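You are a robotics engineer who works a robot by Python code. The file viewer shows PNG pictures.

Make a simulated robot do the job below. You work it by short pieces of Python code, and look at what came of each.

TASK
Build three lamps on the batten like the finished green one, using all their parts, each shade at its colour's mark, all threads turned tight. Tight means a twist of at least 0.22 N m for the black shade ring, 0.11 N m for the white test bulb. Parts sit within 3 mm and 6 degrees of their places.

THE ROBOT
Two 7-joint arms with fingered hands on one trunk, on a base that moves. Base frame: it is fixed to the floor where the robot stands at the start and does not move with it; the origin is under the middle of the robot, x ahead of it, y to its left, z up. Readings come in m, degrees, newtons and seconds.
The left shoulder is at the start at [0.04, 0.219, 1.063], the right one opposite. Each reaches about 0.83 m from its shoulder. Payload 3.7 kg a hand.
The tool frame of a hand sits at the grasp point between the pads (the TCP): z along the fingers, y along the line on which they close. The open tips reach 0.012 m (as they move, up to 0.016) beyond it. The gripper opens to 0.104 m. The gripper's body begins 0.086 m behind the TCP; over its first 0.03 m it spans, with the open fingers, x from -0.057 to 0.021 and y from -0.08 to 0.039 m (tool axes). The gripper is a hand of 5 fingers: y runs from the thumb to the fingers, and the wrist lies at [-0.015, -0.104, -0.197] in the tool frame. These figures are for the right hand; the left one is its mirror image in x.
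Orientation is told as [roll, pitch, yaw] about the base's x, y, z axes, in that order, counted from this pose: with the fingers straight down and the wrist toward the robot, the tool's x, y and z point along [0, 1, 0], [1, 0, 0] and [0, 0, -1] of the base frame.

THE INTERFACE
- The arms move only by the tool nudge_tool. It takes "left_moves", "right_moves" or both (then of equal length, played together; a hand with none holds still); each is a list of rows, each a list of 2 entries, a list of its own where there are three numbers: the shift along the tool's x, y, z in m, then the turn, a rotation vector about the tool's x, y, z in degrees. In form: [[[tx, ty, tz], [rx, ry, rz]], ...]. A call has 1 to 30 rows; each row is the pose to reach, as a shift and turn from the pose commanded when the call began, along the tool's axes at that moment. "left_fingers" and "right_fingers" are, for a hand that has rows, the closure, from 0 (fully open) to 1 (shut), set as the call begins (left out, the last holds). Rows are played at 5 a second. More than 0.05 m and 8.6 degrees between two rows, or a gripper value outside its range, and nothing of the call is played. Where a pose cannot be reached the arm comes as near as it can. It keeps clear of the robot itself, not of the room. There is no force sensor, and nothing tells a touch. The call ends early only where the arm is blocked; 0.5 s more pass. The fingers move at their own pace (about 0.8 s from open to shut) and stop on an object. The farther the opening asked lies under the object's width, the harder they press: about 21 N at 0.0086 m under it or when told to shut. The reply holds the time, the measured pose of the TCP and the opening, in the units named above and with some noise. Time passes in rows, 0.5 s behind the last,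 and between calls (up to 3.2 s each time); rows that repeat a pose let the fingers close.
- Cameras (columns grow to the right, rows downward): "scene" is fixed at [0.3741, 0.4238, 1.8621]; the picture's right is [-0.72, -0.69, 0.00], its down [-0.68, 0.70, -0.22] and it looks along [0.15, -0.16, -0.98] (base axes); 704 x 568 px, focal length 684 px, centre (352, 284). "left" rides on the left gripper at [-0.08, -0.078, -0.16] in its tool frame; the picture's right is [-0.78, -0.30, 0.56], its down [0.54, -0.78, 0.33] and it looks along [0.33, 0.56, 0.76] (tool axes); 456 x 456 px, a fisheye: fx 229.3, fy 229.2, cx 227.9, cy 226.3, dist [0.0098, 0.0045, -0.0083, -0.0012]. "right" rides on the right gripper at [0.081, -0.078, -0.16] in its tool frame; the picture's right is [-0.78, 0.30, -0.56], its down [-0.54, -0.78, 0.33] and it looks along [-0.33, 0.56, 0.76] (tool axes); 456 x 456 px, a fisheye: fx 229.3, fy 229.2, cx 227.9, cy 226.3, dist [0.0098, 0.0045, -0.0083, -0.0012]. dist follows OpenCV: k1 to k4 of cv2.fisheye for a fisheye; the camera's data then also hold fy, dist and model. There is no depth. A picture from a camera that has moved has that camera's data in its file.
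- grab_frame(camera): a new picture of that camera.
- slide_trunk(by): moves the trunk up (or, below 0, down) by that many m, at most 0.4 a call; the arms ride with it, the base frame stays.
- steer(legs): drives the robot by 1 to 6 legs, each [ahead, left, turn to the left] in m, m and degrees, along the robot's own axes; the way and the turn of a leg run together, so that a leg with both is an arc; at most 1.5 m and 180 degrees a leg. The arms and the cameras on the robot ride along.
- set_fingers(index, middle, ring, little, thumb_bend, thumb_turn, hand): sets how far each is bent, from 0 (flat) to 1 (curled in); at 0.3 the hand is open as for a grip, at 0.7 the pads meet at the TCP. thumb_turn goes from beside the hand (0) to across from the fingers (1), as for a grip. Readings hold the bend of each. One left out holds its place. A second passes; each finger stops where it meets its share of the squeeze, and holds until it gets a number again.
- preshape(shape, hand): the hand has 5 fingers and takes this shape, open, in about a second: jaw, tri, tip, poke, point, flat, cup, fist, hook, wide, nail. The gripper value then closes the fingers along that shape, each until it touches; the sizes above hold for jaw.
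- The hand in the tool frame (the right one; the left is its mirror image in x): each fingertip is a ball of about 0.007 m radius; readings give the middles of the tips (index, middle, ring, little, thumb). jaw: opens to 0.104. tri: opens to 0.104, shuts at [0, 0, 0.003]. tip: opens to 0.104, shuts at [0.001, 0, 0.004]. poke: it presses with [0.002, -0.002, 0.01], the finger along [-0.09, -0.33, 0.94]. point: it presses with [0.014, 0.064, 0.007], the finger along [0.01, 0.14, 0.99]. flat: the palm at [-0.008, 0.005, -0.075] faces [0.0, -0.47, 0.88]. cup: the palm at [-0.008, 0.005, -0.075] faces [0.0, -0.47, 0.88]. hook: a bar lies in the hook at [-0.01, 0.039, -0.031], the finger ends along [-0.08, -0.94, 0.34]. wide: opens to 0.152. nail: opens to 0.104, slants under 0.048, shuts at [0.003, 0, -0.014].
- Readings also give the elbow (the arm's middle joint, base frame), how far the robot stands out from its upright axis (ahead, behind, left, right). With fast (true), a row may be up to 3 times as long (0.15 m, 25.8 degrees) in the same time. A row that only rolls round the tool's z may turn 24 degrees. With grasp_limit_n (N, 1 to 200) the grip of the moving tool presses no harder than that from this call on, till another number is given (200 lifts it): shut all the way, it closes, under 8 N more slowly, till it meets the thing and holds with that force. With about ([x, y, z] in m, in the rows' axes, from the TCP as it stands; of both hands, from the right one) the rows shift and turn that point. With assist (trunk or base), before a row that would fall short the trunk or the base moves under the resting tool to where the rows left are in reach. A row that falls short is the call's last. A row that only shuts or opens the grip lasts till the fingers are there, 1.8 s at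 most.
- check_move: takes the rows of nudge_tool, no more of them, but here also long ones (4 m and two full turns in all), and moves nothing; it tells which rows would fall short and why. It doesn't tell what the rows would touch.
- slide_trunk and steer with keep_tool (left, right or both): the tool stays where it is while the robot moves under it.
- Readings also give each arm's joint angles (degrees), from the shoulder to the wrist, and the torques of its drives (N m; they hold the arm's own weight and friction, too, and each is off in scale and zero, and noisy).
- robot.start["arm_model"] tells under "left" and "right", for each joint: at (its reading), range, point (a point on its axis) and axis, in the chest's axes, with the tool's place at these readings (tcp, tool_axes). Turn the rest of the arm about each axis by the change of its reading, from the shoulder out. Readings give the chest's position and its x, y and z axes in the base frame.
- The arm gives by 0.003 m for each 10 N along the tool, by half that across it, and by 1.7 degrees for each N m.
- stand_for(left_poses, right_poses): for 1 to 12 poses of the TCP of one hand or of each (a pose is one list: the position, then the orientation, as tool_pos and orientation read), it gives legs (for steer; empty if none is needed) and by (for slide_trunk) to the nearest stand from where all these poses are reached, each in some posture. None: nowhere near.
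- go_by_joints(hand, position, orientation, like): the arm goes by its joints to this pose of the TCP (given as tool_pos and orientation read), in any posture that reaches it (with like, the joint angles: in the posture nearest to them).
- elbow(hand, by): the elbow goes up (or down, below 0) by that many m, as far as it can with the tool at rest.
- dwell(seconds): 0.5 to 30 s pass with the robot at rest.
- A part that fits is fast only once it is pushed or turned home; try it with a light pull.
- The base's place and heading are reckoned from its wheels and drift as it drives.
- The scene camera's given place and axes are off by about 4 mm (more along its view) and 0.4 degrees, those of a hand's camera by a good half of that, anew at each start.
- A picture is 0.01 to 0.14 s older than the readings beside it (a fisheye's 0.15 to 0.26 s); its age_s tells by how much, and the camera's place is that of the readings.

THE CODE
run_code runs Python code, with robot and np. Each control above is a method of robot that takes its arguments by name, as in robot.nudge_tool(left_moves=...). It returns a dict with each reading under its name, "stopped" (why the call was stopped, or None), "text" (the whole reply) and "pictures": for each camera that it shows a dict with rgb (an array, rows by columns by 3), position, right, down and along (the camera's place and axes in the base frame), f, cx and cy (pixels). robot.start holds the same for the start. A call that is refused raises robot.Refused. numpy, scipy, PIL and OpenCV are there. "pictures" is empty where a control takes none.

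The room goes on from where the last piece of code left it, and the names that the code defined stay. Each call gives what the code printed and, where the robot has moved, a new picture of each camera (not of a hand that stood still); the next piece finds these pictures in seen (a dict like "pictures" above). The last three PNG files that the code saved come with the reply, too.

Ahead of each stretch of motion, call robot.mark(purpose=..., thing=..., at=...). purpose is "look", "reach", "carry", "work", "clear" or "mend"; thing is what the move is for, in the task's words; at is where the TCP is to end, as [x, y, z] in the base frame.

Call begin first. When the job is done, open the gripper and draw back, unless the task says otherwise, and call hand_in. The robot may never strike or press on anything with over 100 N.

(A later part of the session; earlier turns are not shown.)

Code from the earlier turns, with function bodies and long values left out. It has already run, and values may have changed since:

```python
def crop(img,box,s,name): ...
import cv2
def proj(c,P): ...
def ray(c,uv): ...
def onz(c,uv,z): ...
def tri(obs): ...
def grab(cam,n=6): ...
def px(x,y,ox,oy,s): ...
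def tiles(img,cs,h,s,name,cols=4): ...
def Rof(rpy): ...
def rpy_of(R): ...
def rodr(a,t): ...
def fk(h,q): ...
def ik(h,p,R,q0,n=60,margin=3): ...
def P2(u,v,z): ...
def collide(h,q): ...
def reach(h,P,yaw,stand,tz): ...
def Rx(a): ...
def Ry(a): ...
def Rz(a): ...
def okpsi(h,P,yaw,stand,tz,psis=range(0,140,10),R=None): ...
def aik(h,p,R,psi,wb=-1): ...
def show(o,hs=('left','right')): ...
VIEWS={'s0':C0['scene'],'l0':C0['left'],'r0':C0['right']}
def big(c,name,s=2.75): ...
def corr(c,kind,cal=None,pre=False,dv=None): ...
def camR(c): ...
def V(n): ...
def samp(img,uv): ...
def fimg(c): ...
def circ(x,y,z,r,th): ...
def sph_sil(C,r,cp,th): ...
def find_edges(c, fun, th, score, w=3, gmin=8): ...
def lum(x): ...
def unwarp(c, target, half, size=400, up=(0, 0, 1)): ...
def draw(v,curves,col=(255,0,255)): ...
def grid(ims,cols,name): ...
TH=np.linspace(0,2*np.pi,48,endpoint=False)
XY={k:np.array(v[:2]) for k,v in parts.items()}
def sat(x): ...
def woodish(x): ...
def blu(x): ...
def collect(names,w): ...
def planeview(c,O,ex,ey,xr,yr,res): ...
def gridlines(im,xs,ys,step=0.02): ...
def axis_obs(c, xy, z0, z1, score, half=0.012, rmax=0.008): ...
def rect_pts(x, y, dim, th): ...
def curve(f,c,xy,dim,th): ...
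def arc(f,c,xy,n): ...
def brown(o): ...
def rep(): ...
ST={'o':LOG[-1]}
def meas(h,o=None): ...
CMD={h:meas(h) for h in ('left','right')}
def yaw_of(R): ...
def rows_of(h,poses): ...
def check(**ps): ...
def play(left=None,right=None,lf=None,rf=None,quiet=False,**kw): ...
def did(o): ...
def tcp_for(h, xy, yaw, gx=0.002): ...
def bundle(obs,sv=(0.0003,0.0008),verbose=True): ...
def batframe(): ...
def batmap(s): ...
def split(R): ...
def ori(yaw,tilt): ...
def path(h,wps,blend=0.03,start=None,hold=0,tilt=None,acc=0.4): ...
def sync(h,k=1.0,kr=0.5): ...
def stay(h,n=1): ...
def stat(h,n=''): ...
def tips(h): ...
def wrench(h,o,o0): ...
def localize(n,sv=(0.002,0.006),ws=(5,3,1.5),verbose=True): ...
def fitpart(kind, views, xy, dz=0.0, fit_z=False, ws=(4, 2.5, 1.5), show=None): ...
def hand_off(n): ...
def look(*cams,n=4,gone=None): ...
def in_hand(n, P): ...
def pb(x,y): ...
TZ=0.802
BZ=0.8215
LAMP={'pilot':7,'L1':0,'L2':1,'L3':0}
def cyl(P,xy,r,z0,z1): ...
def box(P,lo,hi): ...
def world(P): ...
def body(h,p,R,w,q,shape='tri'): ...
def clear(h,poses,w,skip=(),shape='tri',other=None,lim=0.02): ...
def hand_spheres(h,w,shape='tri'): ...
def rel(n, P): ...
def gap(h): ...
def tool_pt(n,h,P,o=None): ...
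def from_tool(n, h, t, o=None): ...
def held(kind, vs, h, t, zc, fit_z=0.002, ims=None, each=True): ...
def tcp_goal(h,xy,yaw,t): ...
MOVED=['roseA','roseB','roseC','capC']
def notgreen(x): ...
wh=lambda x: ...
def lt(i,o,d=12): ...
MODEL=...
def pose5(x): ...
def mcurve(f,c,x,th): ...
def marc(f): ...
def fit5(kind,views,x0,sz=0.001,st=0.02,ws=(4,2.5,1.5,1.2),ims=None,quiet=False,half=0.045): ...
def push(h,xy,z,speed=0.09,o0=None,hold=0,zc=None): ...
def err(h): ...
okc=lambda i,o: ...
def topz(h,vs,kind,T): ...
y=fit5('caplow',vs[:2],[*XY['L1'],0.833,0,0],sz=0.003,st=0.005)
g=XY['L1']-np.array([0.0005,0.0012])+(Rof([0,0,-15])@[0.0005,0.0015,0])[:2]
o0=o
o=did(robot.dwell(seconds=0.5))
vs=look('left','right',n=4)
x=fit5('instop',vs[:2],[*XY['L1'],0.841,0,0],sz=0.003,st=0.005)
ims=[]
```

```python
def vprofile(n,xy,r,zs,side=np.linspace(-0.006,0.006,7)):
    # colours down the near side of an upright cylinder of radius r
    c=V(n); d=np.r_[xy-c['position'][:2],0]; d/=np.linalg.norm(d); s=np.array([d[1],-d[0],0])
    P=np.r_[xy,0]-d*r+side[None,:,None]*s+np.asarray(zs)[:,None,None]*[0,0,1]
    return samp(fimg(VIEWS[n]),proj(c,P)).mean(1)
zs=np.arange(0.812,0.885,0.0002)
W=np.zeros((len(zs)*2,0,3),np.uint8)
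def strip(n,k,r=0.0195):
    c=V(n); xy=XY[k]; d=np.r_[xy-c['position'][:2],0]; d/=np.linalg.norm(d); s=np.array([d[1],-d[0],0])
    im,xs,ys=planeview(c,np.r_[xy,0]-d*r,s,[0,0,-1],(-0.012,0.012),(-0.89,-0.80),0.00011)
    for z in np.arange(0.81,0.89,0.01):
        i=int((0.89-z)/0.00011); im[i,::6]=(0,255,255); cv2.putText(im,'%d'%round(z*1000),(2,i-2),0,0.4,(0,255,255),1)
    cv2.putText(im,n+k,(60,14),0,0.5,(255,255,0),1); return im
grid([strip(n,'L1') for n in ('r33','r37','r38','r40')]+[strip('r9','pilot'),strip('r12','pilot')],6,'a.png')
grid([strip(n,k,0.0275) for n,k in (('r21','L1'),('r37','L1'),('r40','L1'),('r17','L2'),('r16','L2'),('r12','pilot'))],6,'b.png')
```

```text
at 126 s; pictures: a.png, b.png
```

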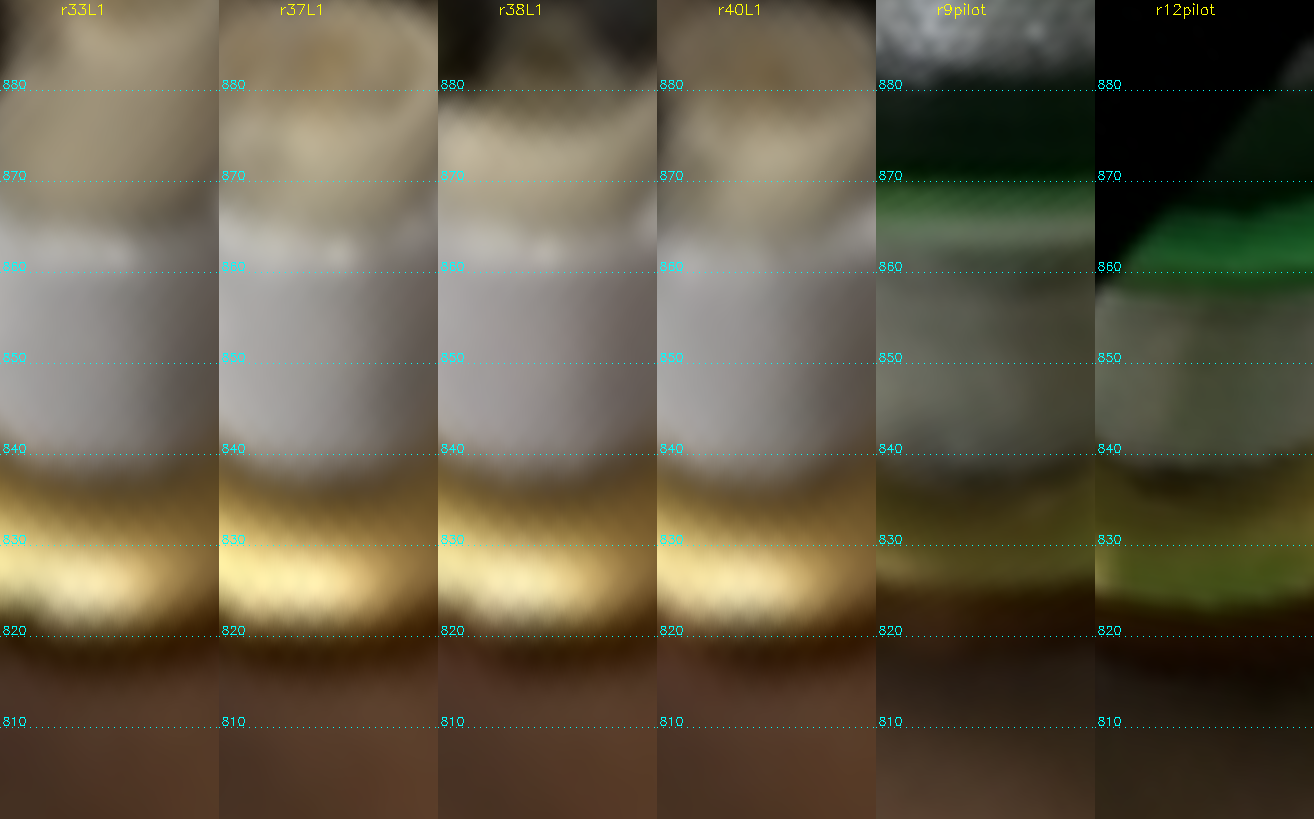

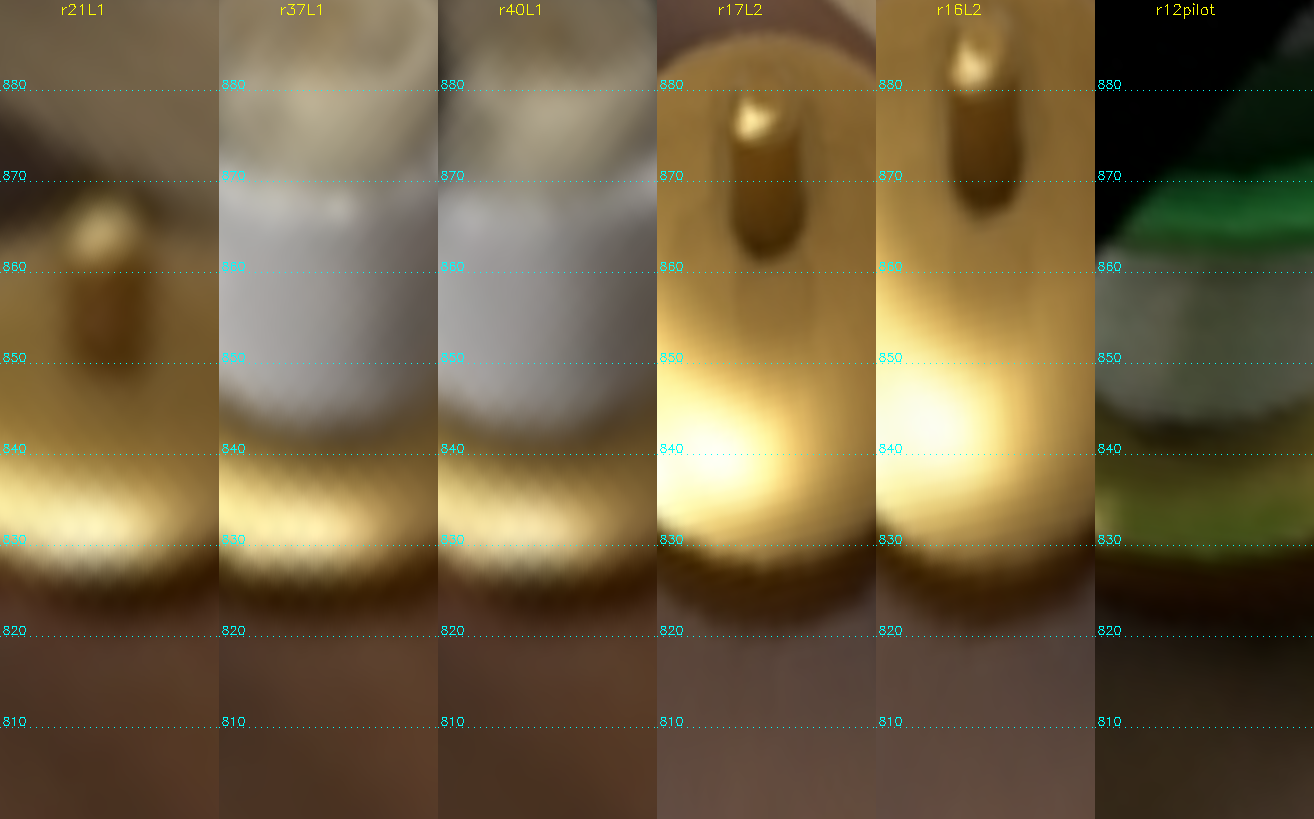

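```python
LAMP['L1']=3
robot.mark(purpose='clear',thing='cream insert',at=[0.774,0.424,1.02])
o=play(left=[(np.r_[g,0.872],CMD['left'][1])],quiet=True)
o=play(left=stay('left'),lf=0.42,quiet=True)
def trunk(by,**kw):
    o=did(robot.slide_trunk(by=by,**kw))
    for h in CMD:
        if kw.get('keep_tool') not in (h,'both'): CMD[h]=(CMD[h][0]+[0,0,by],CMD[h][1])
        stat(h)
    print(o['stopped'],o['trunk travel left (down, up)'],o['chest position'])
trunk(0.15)
stand=(0.217,0.3356); tz=ST['o']['chest position'][2]-1.061
print(list(range(-135,136,15)))
for k in ['capA','capB','insB','insC','red','blue','yellow','shellA','shellB','shellC','L1','L2','L3']:
    s=''
    for h in ['left','right']:
        s+='  '+h[0]+':'+''.join('.123456789ABCDEF'[len(okpsi(h,np.r_[XY[k],0.825 if k[0]!='L' else 0.89],y,stand,tz))] for y in range(-135,136,15))
    print('%7s'%k,s)
```

```text
t 130.1 rows  left [0.7748, 0.4245, 1.0205] yaw -14.9 lean [-1.4 -0. ] err [ 1.5  1.  -1.5] open 0.0609 q [71, 32, -64, 101, 49, -81, 45] tq [13.08, 1.92, 5.44, 1.47, -0.45, 0.36, 0.03] chest z 1.213
t 130.1 rows  right [0.5992, 0.1595, 1.0989] yaw 55.0 lean [-1.5  0.3] err [-0.8 -0.5 -1.1] open 0.0698 q [74, 66, -54, 128, 95, -73, 7] tq [10.55, 0.93, 5.35, -0.8, -0.04, 0.78, 0.05] chest z 1.213
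None [-0.449, 0.023] [0.2217, 0.3331, 1.213]
[-135, -120, -105, -90, -75, -60, -45, -30, -15, 0, 15, 30, 45, 60, 75, 90, 105, 120, 135]
   capA   l:CBB...............1  r:6655...........AAAA
   capB   l:789AA999AABBA63..45  r:............26764..
   insB   l:EDDCCBBBBA932......  r:6552.136AAAAAAAABBA
   insC   l:.9BCCBA96..........  r:55..25AAAAAAAAAAAA9
    red   l:BBBAA98............  r:555321......BAAAA98
   blue   l:CBBBBBBBBB531.24466  r:66553.135BBAAAABBBB
 yellow   l:AAAAAAAAAAAA52..555  r:........689ACCCCDCB
 shellA   l:89BCCBAAAAAAAA641..  r:.............2.....
 shellB   l:88999AB.......23444  r:.............78.997
 shellC   l:9AAAB.........55566  r:................BCC
     L1   l:.DDDEEEEEEEEEB765..  r:......3BCDDEEEEDD..
     L2   l:..DDEEEEEEDCB......  r:..867BEEEEEEEEEDDD.
     L3   l:.....787...........  r:45569EEEEEEEEEDDDE.
at 130 s; pictures: scene, right, left
```

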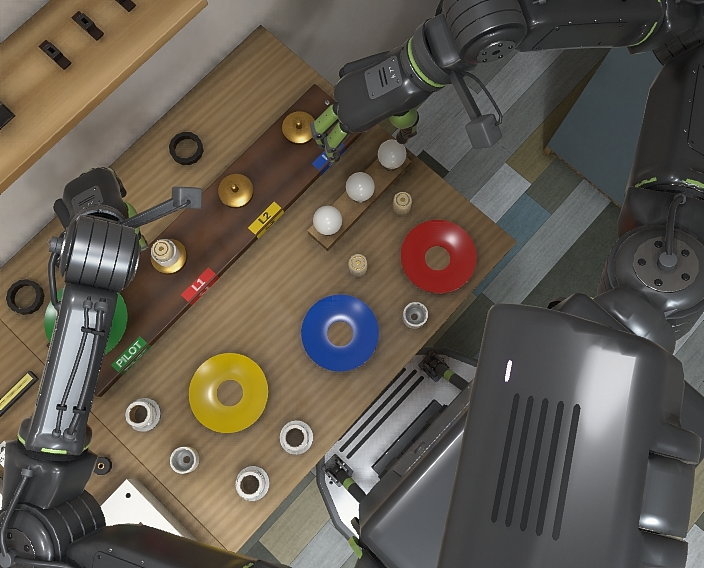

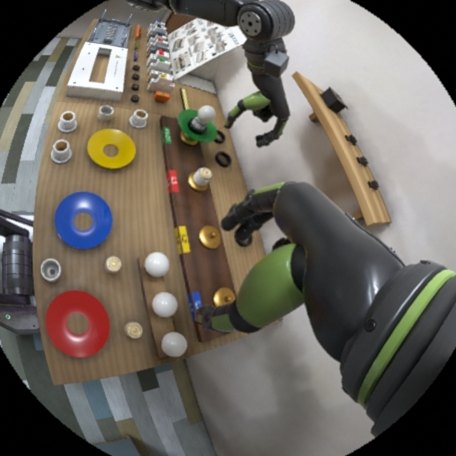

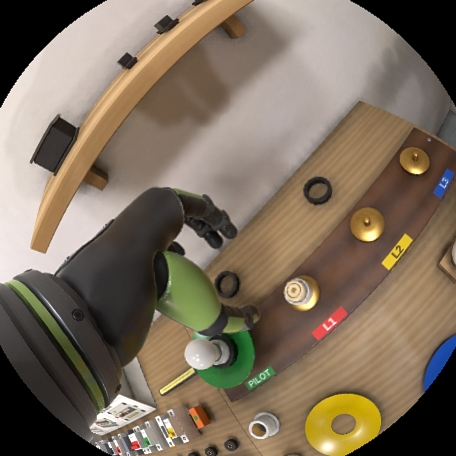

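```python
sync('left',0.5); sync('right',0.5)
gl=tcp_goal('left',XY['capB'],-45,[0,0]); gr=tcp_goal('right',XY['capA'],92,[0,0])
pl=path('left',[(0.62,0.54,0.95,-35,1,0.06),(*gl,0.885,-45,1,0.025),(*gl,0.848,-45,0.22)],hold=1)
pr=path('right',[(0.48,0.20,0.96,85,1,0.06),(*gr,0.885,92,1,0.025),(*gr,0.848,92,0.22)],hold=1)
clear('left',pl,0.06,other=pr); clear('right',pr,0.06,other=pl); print(check(left=pl)); print(check(right=pr))
```

```text
left 14 rows; near: {'capB': (16, 12, 19)} ik 0.0 q [34, 90, -74, 127, 62, -21, 1]
right 12 rows; near: {'capA': (17, 10, 3)} ik 11.8 q [84, 57, -131, 139, 50, -26, 1]
every row is in reach
left fingertips at the last pose, as now bent (base frame): [[0.548, 0.586, 0.845], [0.561, 0.598, 0.845], [0.54, 0.642, 0.903], [0.547, 0.65, 0.91], [0.501, 0.646, 0.844]]
every row is in reach
right fingertips at the last pose, as now bent (base frame): [[0.42, 0.265, 0.844], [0.438, 0.265, 0.844], [0.455, 0.216, 0.903], [0.466, 0.214, 0.909], [0.432, 0.181, 0.844]]
at 130 s; pictures: scene
```

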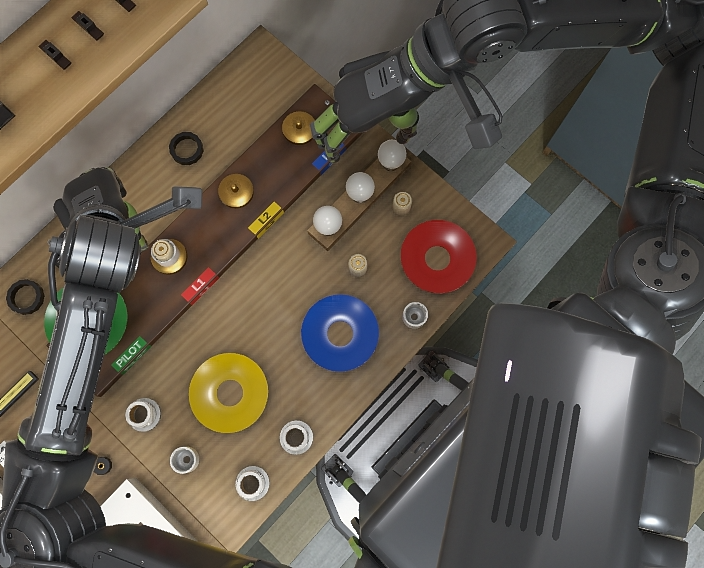

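```python
pr=path('right',[(0.49,0.195,0.925,85,1,0.05),(*gr,0.875,92,1,0.02),(*gr,0.848,92,0.22)],hold=1)
clear('right',pr,0.06,other=pl)
robot.mark(purpose='reach',thing='white cup',at=[0.529,0.618,0.823])
o=play(left=pl,right=pr,lf=0.44,rf=0.48); print(tips('left'),tips('right'),o['left_elbow'],o['right_elbow'])
vs=look('left','right'); ims=[]
xl=fit5('cap',vs[:1],[*XY['capB'],TZ,0,0],sz=0.0002,st=0.002,ims=ims); gl=rel(vs[0],xl[:3]+[0,0,0.02]); print(gl)
xr=fit5('cap',vs[1:],[*XY['capA'],TZ,0,0],sz=0.0002,st=0.002,ims=ims); gr=rel(vs[1],xr[:3]+[0,0,0.02]); print(gr)
grid(ims,2,'a.png')
```

```text
right 12 rows; near: {'capA': (17, 10, 3)} ik 3.3 q [42, 64, -83, 139, 62, -46, -21]
t 133.8 rows 14 left [0.5291, 0.6187, 0.8493] yaw -45.0 lean [-1.2 -0.2] err [0.  0.8 1.3] open 0.058 q [32, 90, -72, 128, 63, -22, 0] tq [4.64, 13.23, 4.28, 2.49, 0.01, 0.61, 0.02] chest z 1.212
t 133.8 rows 14 right [0.4306, 0.2243, 0.8476] yaw 91.9 lean [-1.3 -0.1] err [ 0.7  1.9 -0.4] open 0.0539 q [37, 64, -78, 139, 62, -47, -23] tq [6.06, 4.59, 3.72, 4.21, 0.25, 0.75, 0.05] chest z 1.212
[[-0.0089, 0.0352, 0.0036], [0.009, 0.0358, 0.0038], [-0.0001, -0.0372, 0.0031]] [[0.009, 0.0336, 0.0044], [-0.0092, 0.0338, 0.0025], [-0.0004, -0.0345, 0.0031]] [0.2738, 0.8685, 1.1957] [0.3591, -0.1612, 1.0919]
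l41 pts 435 med 0.16 dv [-0.4 -0.2 -1.3  0.1  0.3  1.4]
   hand off [-0.5  0.2  1.2]
r41 pts 210 med 0.21 dv [ 2.3 -2.3  2.3 -0.3  0.2  1.4]
   hand off [1.2 3.7 0.4]
cap ['l41'] foot [529.2 618.8 802. ] tilt [-0. -0.] sd [0.2 0.1 0.2] [0.1 0.1] pts 77 med 0.26
[0.5297 0.6186 0.8207]
cap ['r41'] foot [431.7 223.5 801.9] tilt [ 0. -0.] sd [0.2 0.2 0.2] [0.1 0.1] pts 70 med 0.27
[0.4305 0.2198 0.8216]
at 134 s; pictures: scene, right, left, a.png
```

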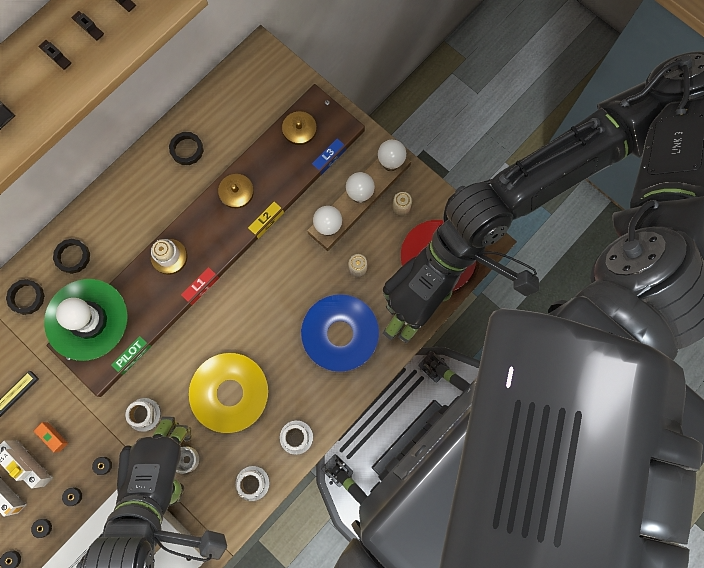

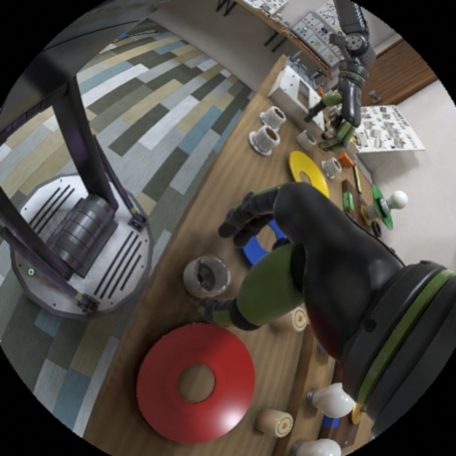

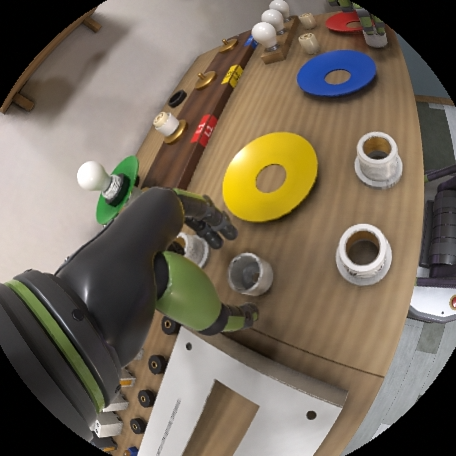

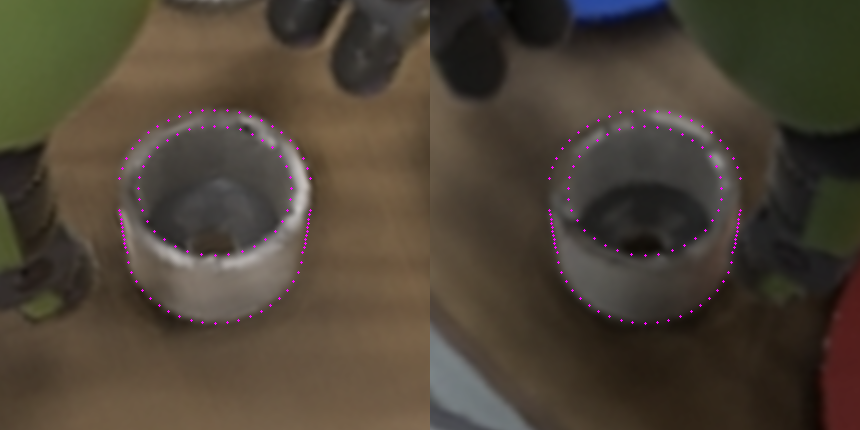

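```python
gl2=gl[:2]-err('left')[:2]*0.7; gr2=np.array([0.4305,0.2205])-err('right')[:2]*0.7
o=play(left=path('left',[(*gl2,0.843,-45,0.16,0.003),(*gl2,0.8225,-45,0.16)]),right=path('right',[(*gr2,0.843,92,0.16,0.003),(*gr2,0.8245,92,0.16)]))
if max(abs(err('left')[2]),abs(err('right')[2]))<0.0028:
    o=play(left=stay('left'),right=stay('right'),lf=1,rf=1,grasp_limit_n=20); print(gap('left'),gap('right'))
    vs=look('left','right'); ims=[]
    xl=fit5('cap',vs[:1],xl,sz=0.0003,st=0.01,ims=ims); TL=tool_pt(vs[0],'left',xl[:3])
    xr=fit5('cap',vs[1:],xr,sz=0.0003,st=0.01,ims=ims); TR=tool_pt(vs[1],'right',xr[:3]); print(TL,TR)
    grid(ims,2,'a.png')
```

```text
t 135.0 rows 5 left [0.5291, 0.6177, 0.823] yaw -44.9 lean [-1.2 -0.1] err [-0.6 -0.3  0.5] open 0.058 q [30, 86, -73, 124, 59, -20, 2] tq [4.38, 13.74, 4.13, 2.38, -0.01, 0.81, 0.04] chest z 1.212
t 135.0 rows 5 right [0.4305, 0.2192, 0.8251] yaw 91.9 lean [-1.3 -0.2] err [0.5 0.1 0.6] open 0.0539 q [35, 64, -79, 135, 61, -44, -26] tq [6.06, 5.18, 3.54, 4.23, 0.25, 0.8, 0.03] chest z 1.212
t 136.9 rows 1 left [0.5294, 0.6177, 0.8234] yaw -45.1 lean [-1.3 -0.1] err [-0.3 -0.3  0.9] open 0.0294 q [30, 86, -73, 124, 59, -20, 2] tq [4.58, 13.59, 4.1, 2.5, 0.07, 0.76, -0.01] chest z 1.212
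t 136.9 rows 1 right [0.4303, 0.219, 0.8252] yaw 91.9 lean [-1.3 -0.1] err [ 0.3 -0.1  0.7] open 0.0285 q [35, 64, -79, 136, 61, -44, -26] tq [5.6, 4.43, 3.65, 4.01, 0.24, 0.84, 0.09] chest z 1.212
(np.float64(0.044899999999999995), np.float64(-0.001550000000000001)) (np.float64(0.04385), np.float64(-0.0029749999999999985))
l42 pts 393 med 0.18 dv [ 0.1 -0.  -0.6  0.5 -1.  -0.6]
   hand off [-0.5  0.   0.4]
r42 pts 195 med 0.23 dv [ 2.2 -0.9  2.9 -1.3  0.3  3.5]
   hand off [ 2.1  3.1 -0.6]
cap ['l42'] foot [528.5 620.9 801.9] tilt [ 0.1 -0. ] sd [0.3 0.2 0.3] [0.5 0.5] pts 62 med 0.19
cap ['r42'] foot [433.2 221.2 801.9] tilt [-0.  -0.1] sd [0.2 0.3 0.3] [0.5 0.5] pts 56 med 0.17
[ 0.0019 -0.0032  0.0219] [-0.0007 -0.0012  0.0225]
at 137 s; pictures: scene, right, left, a.png
```

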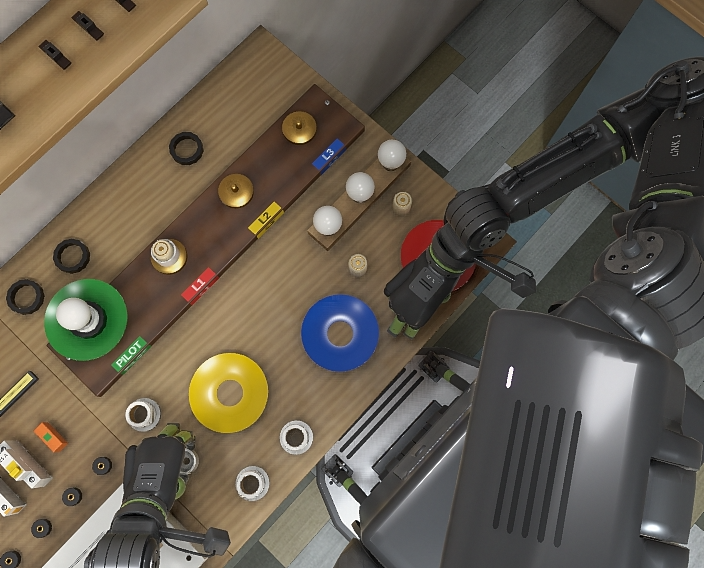

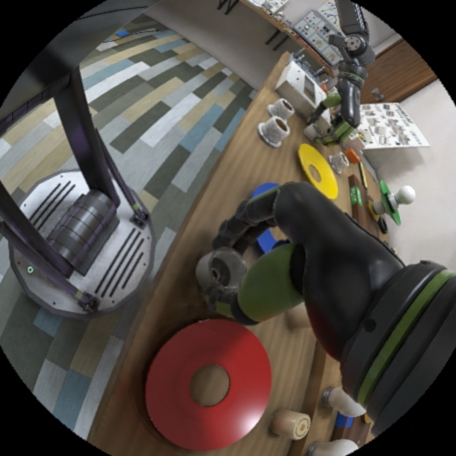

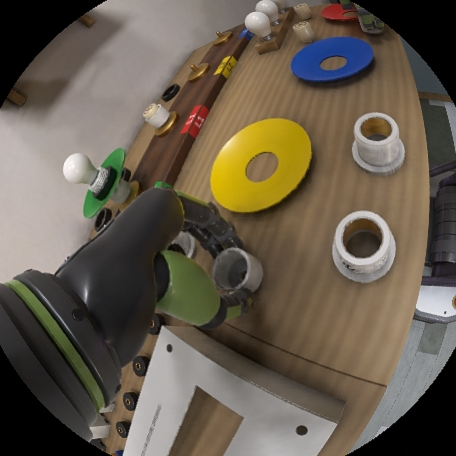

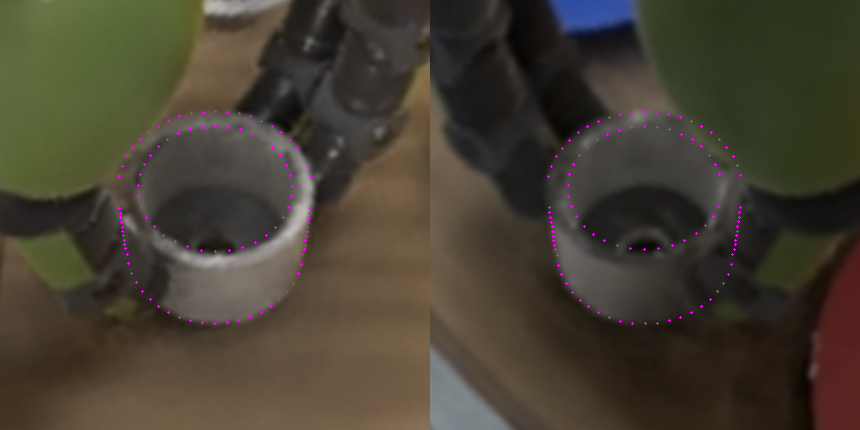

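```python
MOVED+=['capA','capB']
TL=np.array([0.001,-0.0027,0.0218]); TR=np.array([-0.0005,-0.002,0.0225])
pL=CMD['left'][0]; pR=CMD['right'][0]
gl=tcp_goal('left',XY['L2'],-50,TL)-[0.0005,0.001]; gr=tcp_goal('right',XY['L3'],50,TR)-[0,0.001]
pl=path('left',[(pL[0],pL[1],0.895,-45,0.6,0.04),(0.67,0.41,0.90,-48,1,0.08),(*gl,0.892,-50,1,0.012),(*gl,0.877,-50,0.12)])
pr=path('right',[(pR[0]+0.01,pR[1],0.915,92,0.7,0.05),(0.60,0.165,0.935,72,1,0.06),(0.70,0.14,0.925,58,1,0.04),(*gr,0.895,50,1,0.012),(*gr,0.8775,50,0.12)])
def carried(h,poses,T,r,hh,skip=(),lim=0.02):
    best={}
    for i,(p,R) in enumerate(poses):
        c=p+R@T; a=np.linspace(0,2*np.pi,16,endpoint=False)
        P=np.vstack([c+np.c_[r*np.cos(a),r*np.sin(a),0*a+z] for z in (0,hh)]+[c[None]])
        for k,v in world(P).items():
            if k not in skip and v.min()<best.get(k,(1,))[0]: best[k]=(v.min(),i)
    print('  load near:',{k:(round(v[0]*1000),v[1]) for k,v in best.items() if v[0]<lim})
clear('left',pl,0.03,other=pr); carried('left',pl,TL,0.02,0.028); clear('right',pr,0.03,other=pl); carried('right',pr,TR,0.02,0.028); print(check(left=pl)[:200]); print(check(right=pr)[:200])
```

```text
left 15 rows; near: {} ik 0.0 q [60, 11, -69, 73, 54, -56, 6]
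  load near: {'L2': (7, 14)}
right 15 rows; near: {'red': (16, 0, 19)} ik 3.6 q [64, 48, -75, 82, 88, -47, -24]
  load near: {'red': (18, 0), 'L3': (7, 14)}
every row is in reach
left fingertips at the last pose, as now bent (base frame): [[0.781, 0.25, 0.874], [0.794, 0.261, 0.875], [0.788, 0.294, 0.938], [0.797, 0.301, 0.945], [0.759, 0.29, 0.874]]
every row is in reach
right fingertips at the last pose, as now bent (base frame): [[0.782, 0.147, 0.874], [0.798, 0.138, 0.874], [0.791, 0.105, 0.939], [0.799, 0.097, 0.944], [0.762, 0.108, 0.874]]
at 137 s; pictures: scene
```

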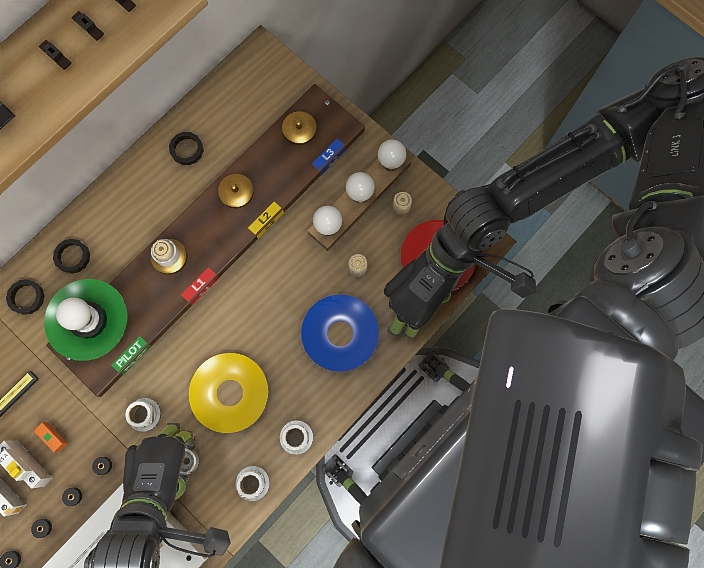

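```python
robot.mark(purpose='carry',thing='white cup',at=[0.776,0.273,0.854])
o=play(left=pl,right=pr); o=did(robot.dwell(seconds=0.5)); stat('left'); stat('right'); print(gap('left'),gap('right'))
vs=look('left','right','scene'); ims=[]
PL=from_tool(vs[0],'left',TL); PR=from_tool(vs[1],'right',TR); print(PL,PR)
xl=fit5('cap',vs[:2],[*PL,0,0],ims=ims); fit5('cap',vs[:1],[*PL,0,0],st=0.005,sz=0.0005); print('L2',XY['L2'])
fitpart('roseA',vs[:2],XY['L2'],dz=BZ-TZ+0.001)
xr=fit5('cap',vs[:2],[*PR,0,0],ims=ims); fit5('cap',vs[1:2],[*PR,0,0],st=0.005,sz=0.0005); print('L3',XY['L3'])
fitpart('roseC',vs[:2],XY['L3'],dz=BZ-TZ+0.001)
grid(ims,2,'a.png')
```

```text
t 141.1 rows 15 left [0.7746, 0.2721, 0.8783] yaw -50.0 lean [-1.3 -0. ] err [-0.9  0.8  1.3] open 0.028 q [62, 12, -71, 74, 55, -55, 8] tq [13.51, -0.41, 4.97, 3.11, 0.03, 0.76, -0.01] chest z 1.2109
t 141.1 rows 15 right [0.7771, 0.127, 0.8779] yaw 49.8 lean [-1.3 -0.1] err [-0.4 -0.3  0.4] open 0.0265 q [57, 47, -64, 83, 82, -52, -23] tq [14.53, 3.02, 6.35, 2.32, 0.25, 0.67, 0.03] chest z 1.2109
t 141.6 rows  left [0.7747, 0.272, 0.8782] yaw -50.0 lean [-1.3 -0. ] err [-0.8  0.7  1.2] open 0.028 q [62, 12, -71, 74, 55, -55, 8] tq [13.72, -0.9, 4.83, 3.17, -0.02, 0.72, -0.02] chest z 1.2109
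t 141.6 rows  right [0.7773, 0.1269, 0.8782] yaw 49.8 lean [-1.3 -0.1] err [-0.2 -0.4  0.7] open 0.0265 q [57, 47, -64, 83, 82, -52, -23] tq [14.4, 2.78, 5.62, 2.34, 0.22, 0.82, 0.0] chest z 1.2109
(np.float64(0.044700000000000004), np.float64(-0.0014500000000000016)) (np.float64(0.0424), np.float64(-0.0019999999999999983))
l43 pts 128 med 0.24 dv [-0.3  0.4 -0.5 -1.   2.7 -1.6]
   hand off [-0.1  0.6  0.4]
r43 pts 172 med 0.12 dv [ 0.1 -1.8  1.9  0.3  0.1 -0.5]
   hand off [ 1.4  2.1 -0.8]
[0.7733 0.2749 0.8564] [0.7782 0.1275 0.8549]
cap ['l43', 'r43'] foot [775.5 274.8 856.1] tilt [ 0.7 -1.2] sd [0.3 0.3 0.2] [0.7 0.7] pts 119 med 0.18
cap ['l43'] foot [775.3 274.7 856.1] tilt [ 0. -0.] sd [0.3 0.2 0.4] [0.3 0.3] pts 64 med 0.23
L2 [0.7753 0.276 ]
roseA ['l43', 'r43'] [775.1 276.   20.5] pts 53 med 0.4
cap ['l43', 'r43'] foot [780.5 126.1 855. ] tilt [-0.7 -1.4] sd [0.3 0.2 0.2] [0.6 0.6] pts 138 med 0.24
cap ['r43'] foot [780.3 126.3 854.9] tilt [-0. -0.] sd [0.3 0.2 0.4] [0.3 0.3] pts 59 med 0.24
L3 [0.7783 0.1274]
roseC ['l43', 'r43'] [778.9 128.7  20.5] pts 51 med 0.43
at 142 s; pictures: scene, right, left, a.png
```

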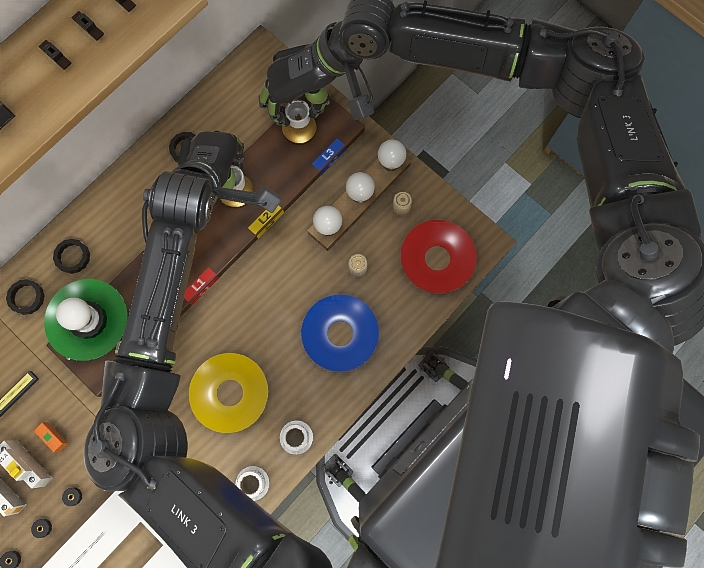

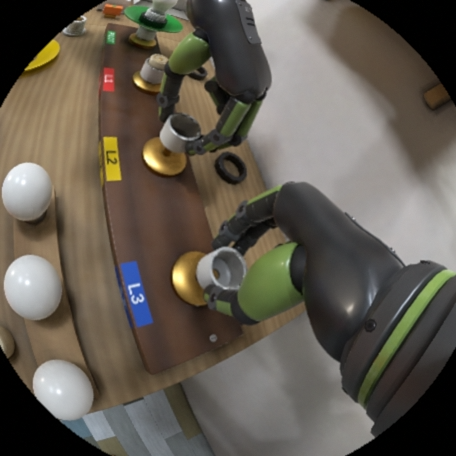

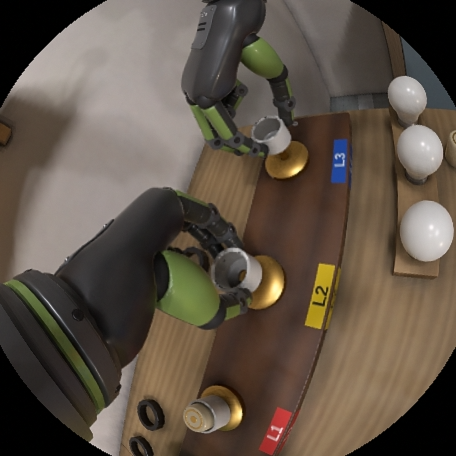

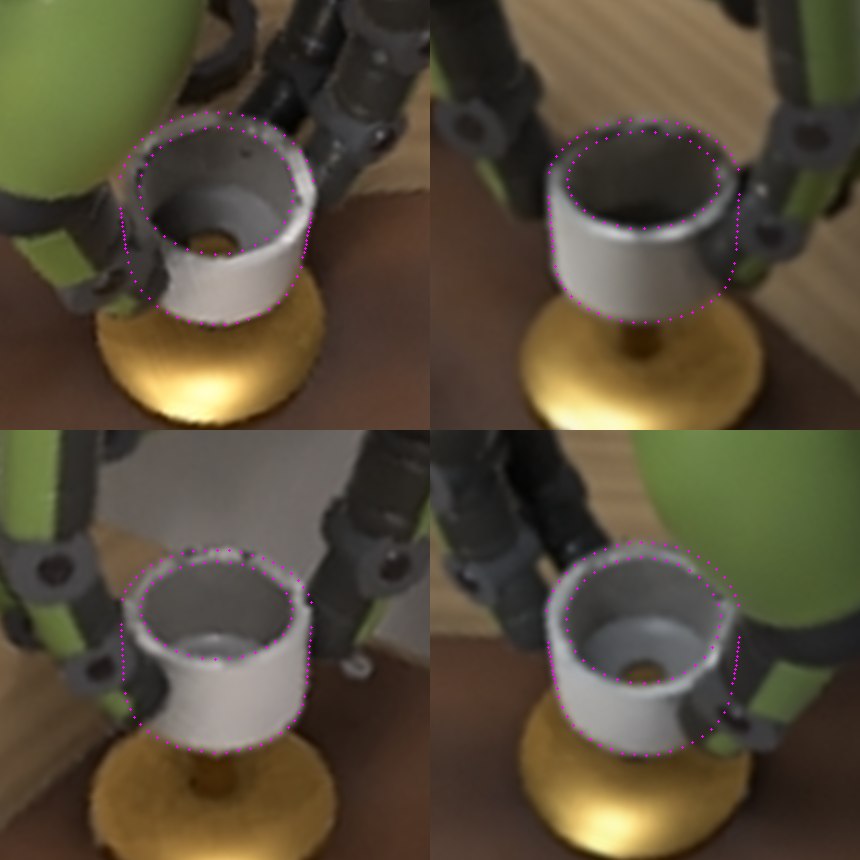

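```python
XY['L3']=np.array([0.7786,0.1279]); 
def vpath(h,xy,z,speed=0.09,hold=0,zc=None):
    yaw=split(CMD[h][1])[0]; p0=CMD[h][0]; wp=[(*xy,z,yaw,speed)]
    if np.linalg.norm(p0[:2]-xy)>0.0003: wp=[(*xy,p0[2]-0.002 if zc is None else zc,yaw,speed,0.0015)]+wp
    return path(h,wp,hold=hold)
def rpt(h,o0):
    o=ST['o']; F=wrench(h,o,o0)[0]; y,t=split(meas(h)[1])
    print(' ',h,'t',o['time'],'at',o[h+'_tool_pos'],'err',(err(h)*1000).round(1),'lean',t[:2].round(1),'F',F.round(1),'gap',np.round(gap(h),4))
    return err(h)[2]
o0=ST['o']; gl=CMD['left'][0][:2]+[0,0.0011]; gr=CMD['right'][0][:2]+[-0.0017,0.0012]
o=play(left=vpath('left',gl,0.863),right=vpath('right',gr,0.8645),quiet=True); el=rpt('left',o0); er=rpt('right',o0)
if max(el,er)<0.003:
    o=play(left=vpath('left',gl,0.853),right=vpath('right',gr,0.8545),quiet=True); rpt('left',o0); rpt('right',o0)
vs=look('left','right'); ims=[]
for k in ('L2','L3'):
    for n in vs: ims.append(unwarp(V(n),np.r_[XY[k],0.845],0.045,400)['rgb'])
grid(ims,2,'a.png')
```

```text
left t 142.8 at [0.7746, 0.2727, 0.8642] err [-0.9  0.3  1.2] lean [-1.3  0.1] F [ 5.  -3.4 -0.2] gap [ 0.0452 -0.0018]
  right t 142.8 at [0.7762, 0.1295, 0.865] err [0.4 1.  0.5] lean [-1.4  0. ] F [ 2.2  0.3 -0.5] gap [ 0.0424 -0.002 ]
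  left t 143.7 at [0.7745, 0.2736, 0.8553] err [-1.   1.2  2.3] lean [-1.4  0.1] F [0.5 2.1 3. ] gap [ 0.0452 -0.0018]
  right t 143.7 at [0.7763, 0.1291, 0.8566] err [0.5 0.6 2.1] lean [-1.5 -0.1] F [4.6 2.2 2. ] gap [ 0.0428 -0.0018]
l44 pts 132 med 0.21 dv [-1.3 -0.8 -1.   0.3  2.4 -0.8]
   hand off [ 0.4 -0.1  1.8]
r44 pts 147 med 0.16 dv [ 0.6 -1.1  2.7 -0.6 -2.3  0.2]
   hand off [ 2.2  1.4 -1.3]
at 144 s; pictures: scene, right, left, a.png
```

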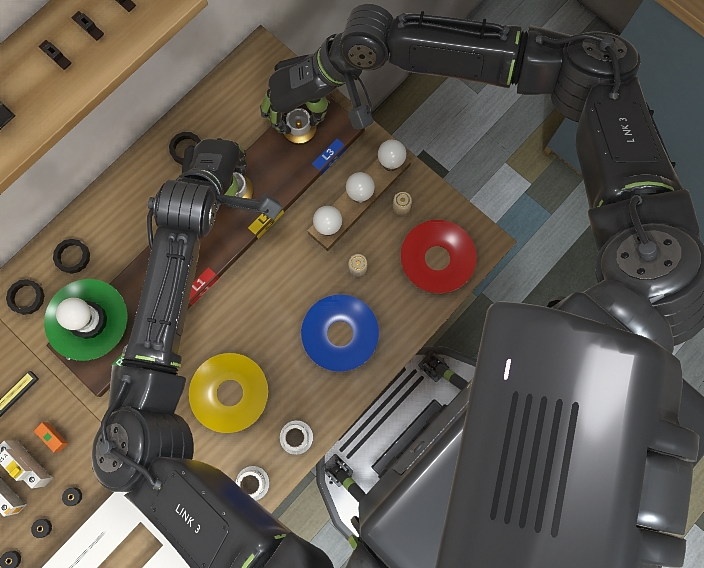

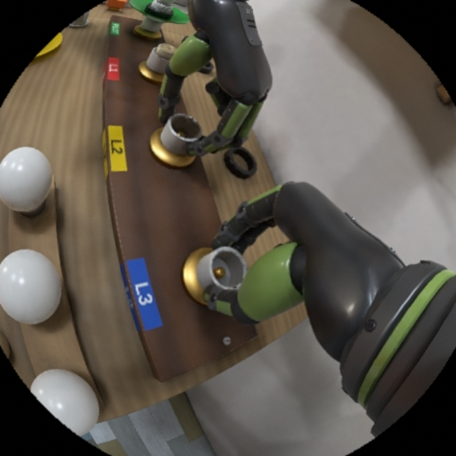

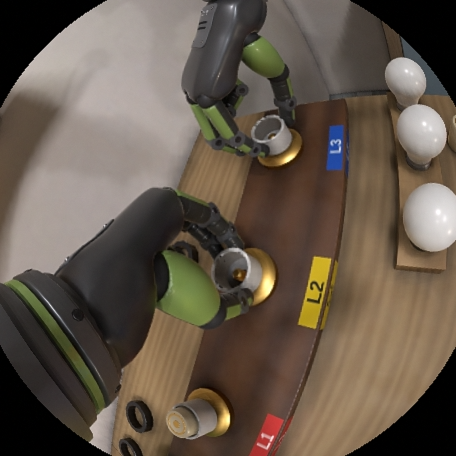

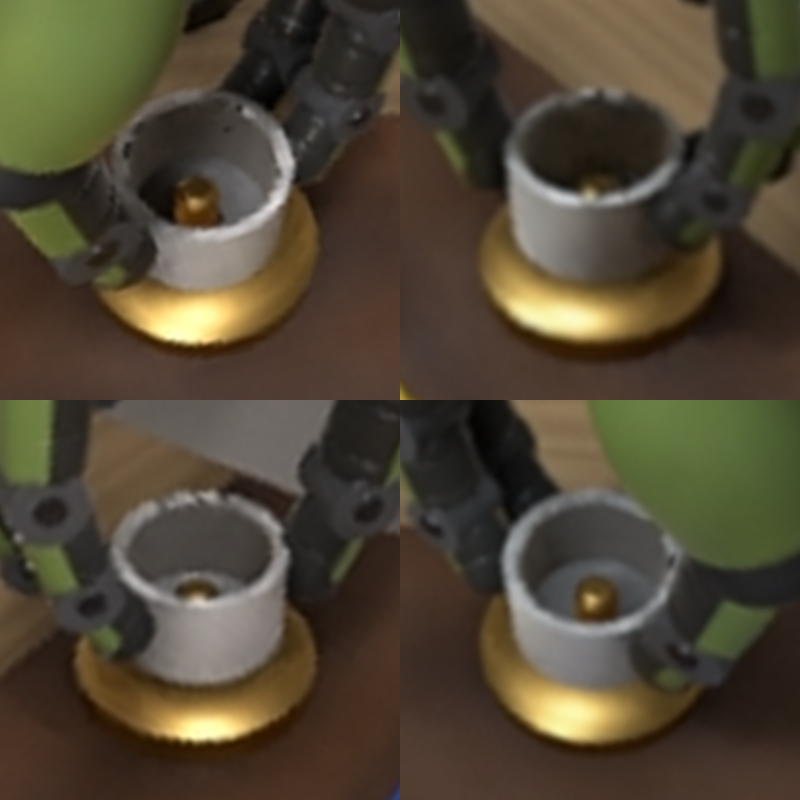

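```python
LAMP['L2']=2; LAMP['L3']=2
def scan(h,k,z,w,yaws=range(-135,136,15),skip=(),shape='tri',xy=None):
    out=[]
    for y in yaws:
        xy_=XY[k] if xy is None else xy
        n=len(okpsi(h,np.r_[xy_,z],y,stand,ST['o']['chest position'][2]-1.061))
        if n<3: continue
        sp=hand_spheres(h,w,shape); P=np.r_[xy_,z]+sp[:,:3]@Rof([0,0,y]).T; d={a:(b-sp[:,3]).min() for a,b in world(P).items() if a!=k and a not in skip}
        a=min(d,key=d.get); out.append('%d:%d(%s,%d)'%(y,d[a]*1000,a,n))
    print(h,k,' '.join(out))
for k in ('insB','insC'):
    for h in ('left','right'): scan(h,k,0.833,0.048)
for k in ('shellA','shellB','shellC'):
    for h in ('left','right'): scan(h,k,0.83,0.06)
```

```text
left insB -135:23(bulbA,13) -120:21(bulbA,13) -105:10(bulbA,13) -90:2(bulbA,12) -75:0(bulbA,11) -60:3(bulbA,11) -45:3(bulbA,11) -30:-7(bulbA,11) -15:-9(bulbA,11) 0:0(bulbA,10) 15:8(bulbA,6) 30:13(bulbA,3)
right insB -135:26(bulbA,5) -120:30(red,5) -105:24(blue,5) -45:13(bulbA,3) -30:8(bulbA,6) -15:-1(bulbA,10) 0:-9(bulbA,10) 15:-6(bulbA,10) 30:5(bulbA,10) 45:2(bulbA,10) 60:0(bulbA,10) 75:2(bulbA,10) 90:11(bulbA,10) 105:12(blue,11) 120:14(blue,11) 135:12(blue,10)
left insC -120:-1(bulbC,9) -105:-8(bulbC,11) -90:-7(bulbC,13) -75:0(bulbC,12) -60:-9(bulbC,11) -45:-18(bulbC,10) -30:-12(bulbC,9) -15:-2(bulbB,6)
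right insC -135:-3(bulbB,5) -120:3(bulbB,5) -60:2(bulbC,4) -45:0(bulbC,10) -30:-13(bulbC,10) -15:-17(bulbC,10) 0:-7(bulbC,10) 15:0(bulbC,10) 30:-10(bulbB,10) 45:-18(bulbB,10) 60:-11(bulbB,10) 75:2(bulbB,10) 90:-6(bulbB,10) 105:-8(bulbB,10) 120:-2(bulbB,10) 135:-2(bulbC,9)
left shellA -135:27(yellow,8) -120:28(yellow,9) -105:27(yellow,10) -90:30(yellow,11) -75:31(pilot,12) -60:34(pilot,11) -45:27(pilot,10) -30:24(pilot,10) -15:23(batten,10) 0:23(batten,10) 15:23(batten,10) 30:24(batten,10) 45:28(batten,10) 60:28(yellow,10) 75:30(yellow,6) 90:35(next,4)
right shellA 60:28(yellow,3)
left shellB -135:27(shellC,8) -120:19(shellC,8) -105:15(shellC,8) -90:16(shellC,9) -75:15(shellC,9) -60:19(shellC,9) 90:15(shellC,3) 105:18(shellC,4) 120:25(shellC,4) 135:35(shellC,4)
right shellB 60:25(shellC,7) 75:18(shellC,8) 105:18(shellC,10) 120:25(shellC,9) 135:35(shellC,7)
left shellC -135:27(yellow,9) -120:25(shellB,10) -105:18(shellB,10) -90:15(shellB,10) -75:18(shellB,11) 75:15(shellB,4) 90:16(shellB,5) 105:15(shellB,5) 120:19(shellB,6) 135:27(shellB,6)
right shellC 105:15(shellB,11) 120:19(shellB,12) 135:27(shellB,12)
at 144 s; pictures: none, as the robot has not moved
```

```python
p,R=meas('right'); print((V('l44')['position']-p)@R,(V('s43')['position']-p)@R, ST['o']['right_fingertips'])
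grid([unwarp(V('l44'),p+R@[-0.01,0.01,-0.04],0.075,650)['rgb'],unwarp(V('r44'),meas('left')[0]+meas('left')[1]@[0.01,0.01,-0.04],0.075,650)['rgb']],2,'a.png')
ims=[]
for n,h,o_ in (('l44','right',ST['o']),('r44','left',ST['o'])):
    p,R=meas(h,o_); sp=hand_spheres(h,0.027); c=V(n); v=unwarp(c,p+R@[0,0.01,-0.04],0.075,650)
    ims.append(draw(v,[sph_sil(p+R@s[:3],s[3],c['position'],TH[::2]) for s in sp[:23]]))
grid(ims,2,'b.png')
```

```text
[ 0.1863  0.0494 -0.1567] [ 0.4916 -0.0066 -1.0077] [[0.0086, 0.0184, 0.0045], [-0.0078, 0.0209, 0.0044], [-0.025, -0.0038, -0.0651], [-0.0368, -0.0047, -0.0699], [-0.0004, -0.0232, 0.0021]]
at 144 s; pictures: a.png, b.png
```

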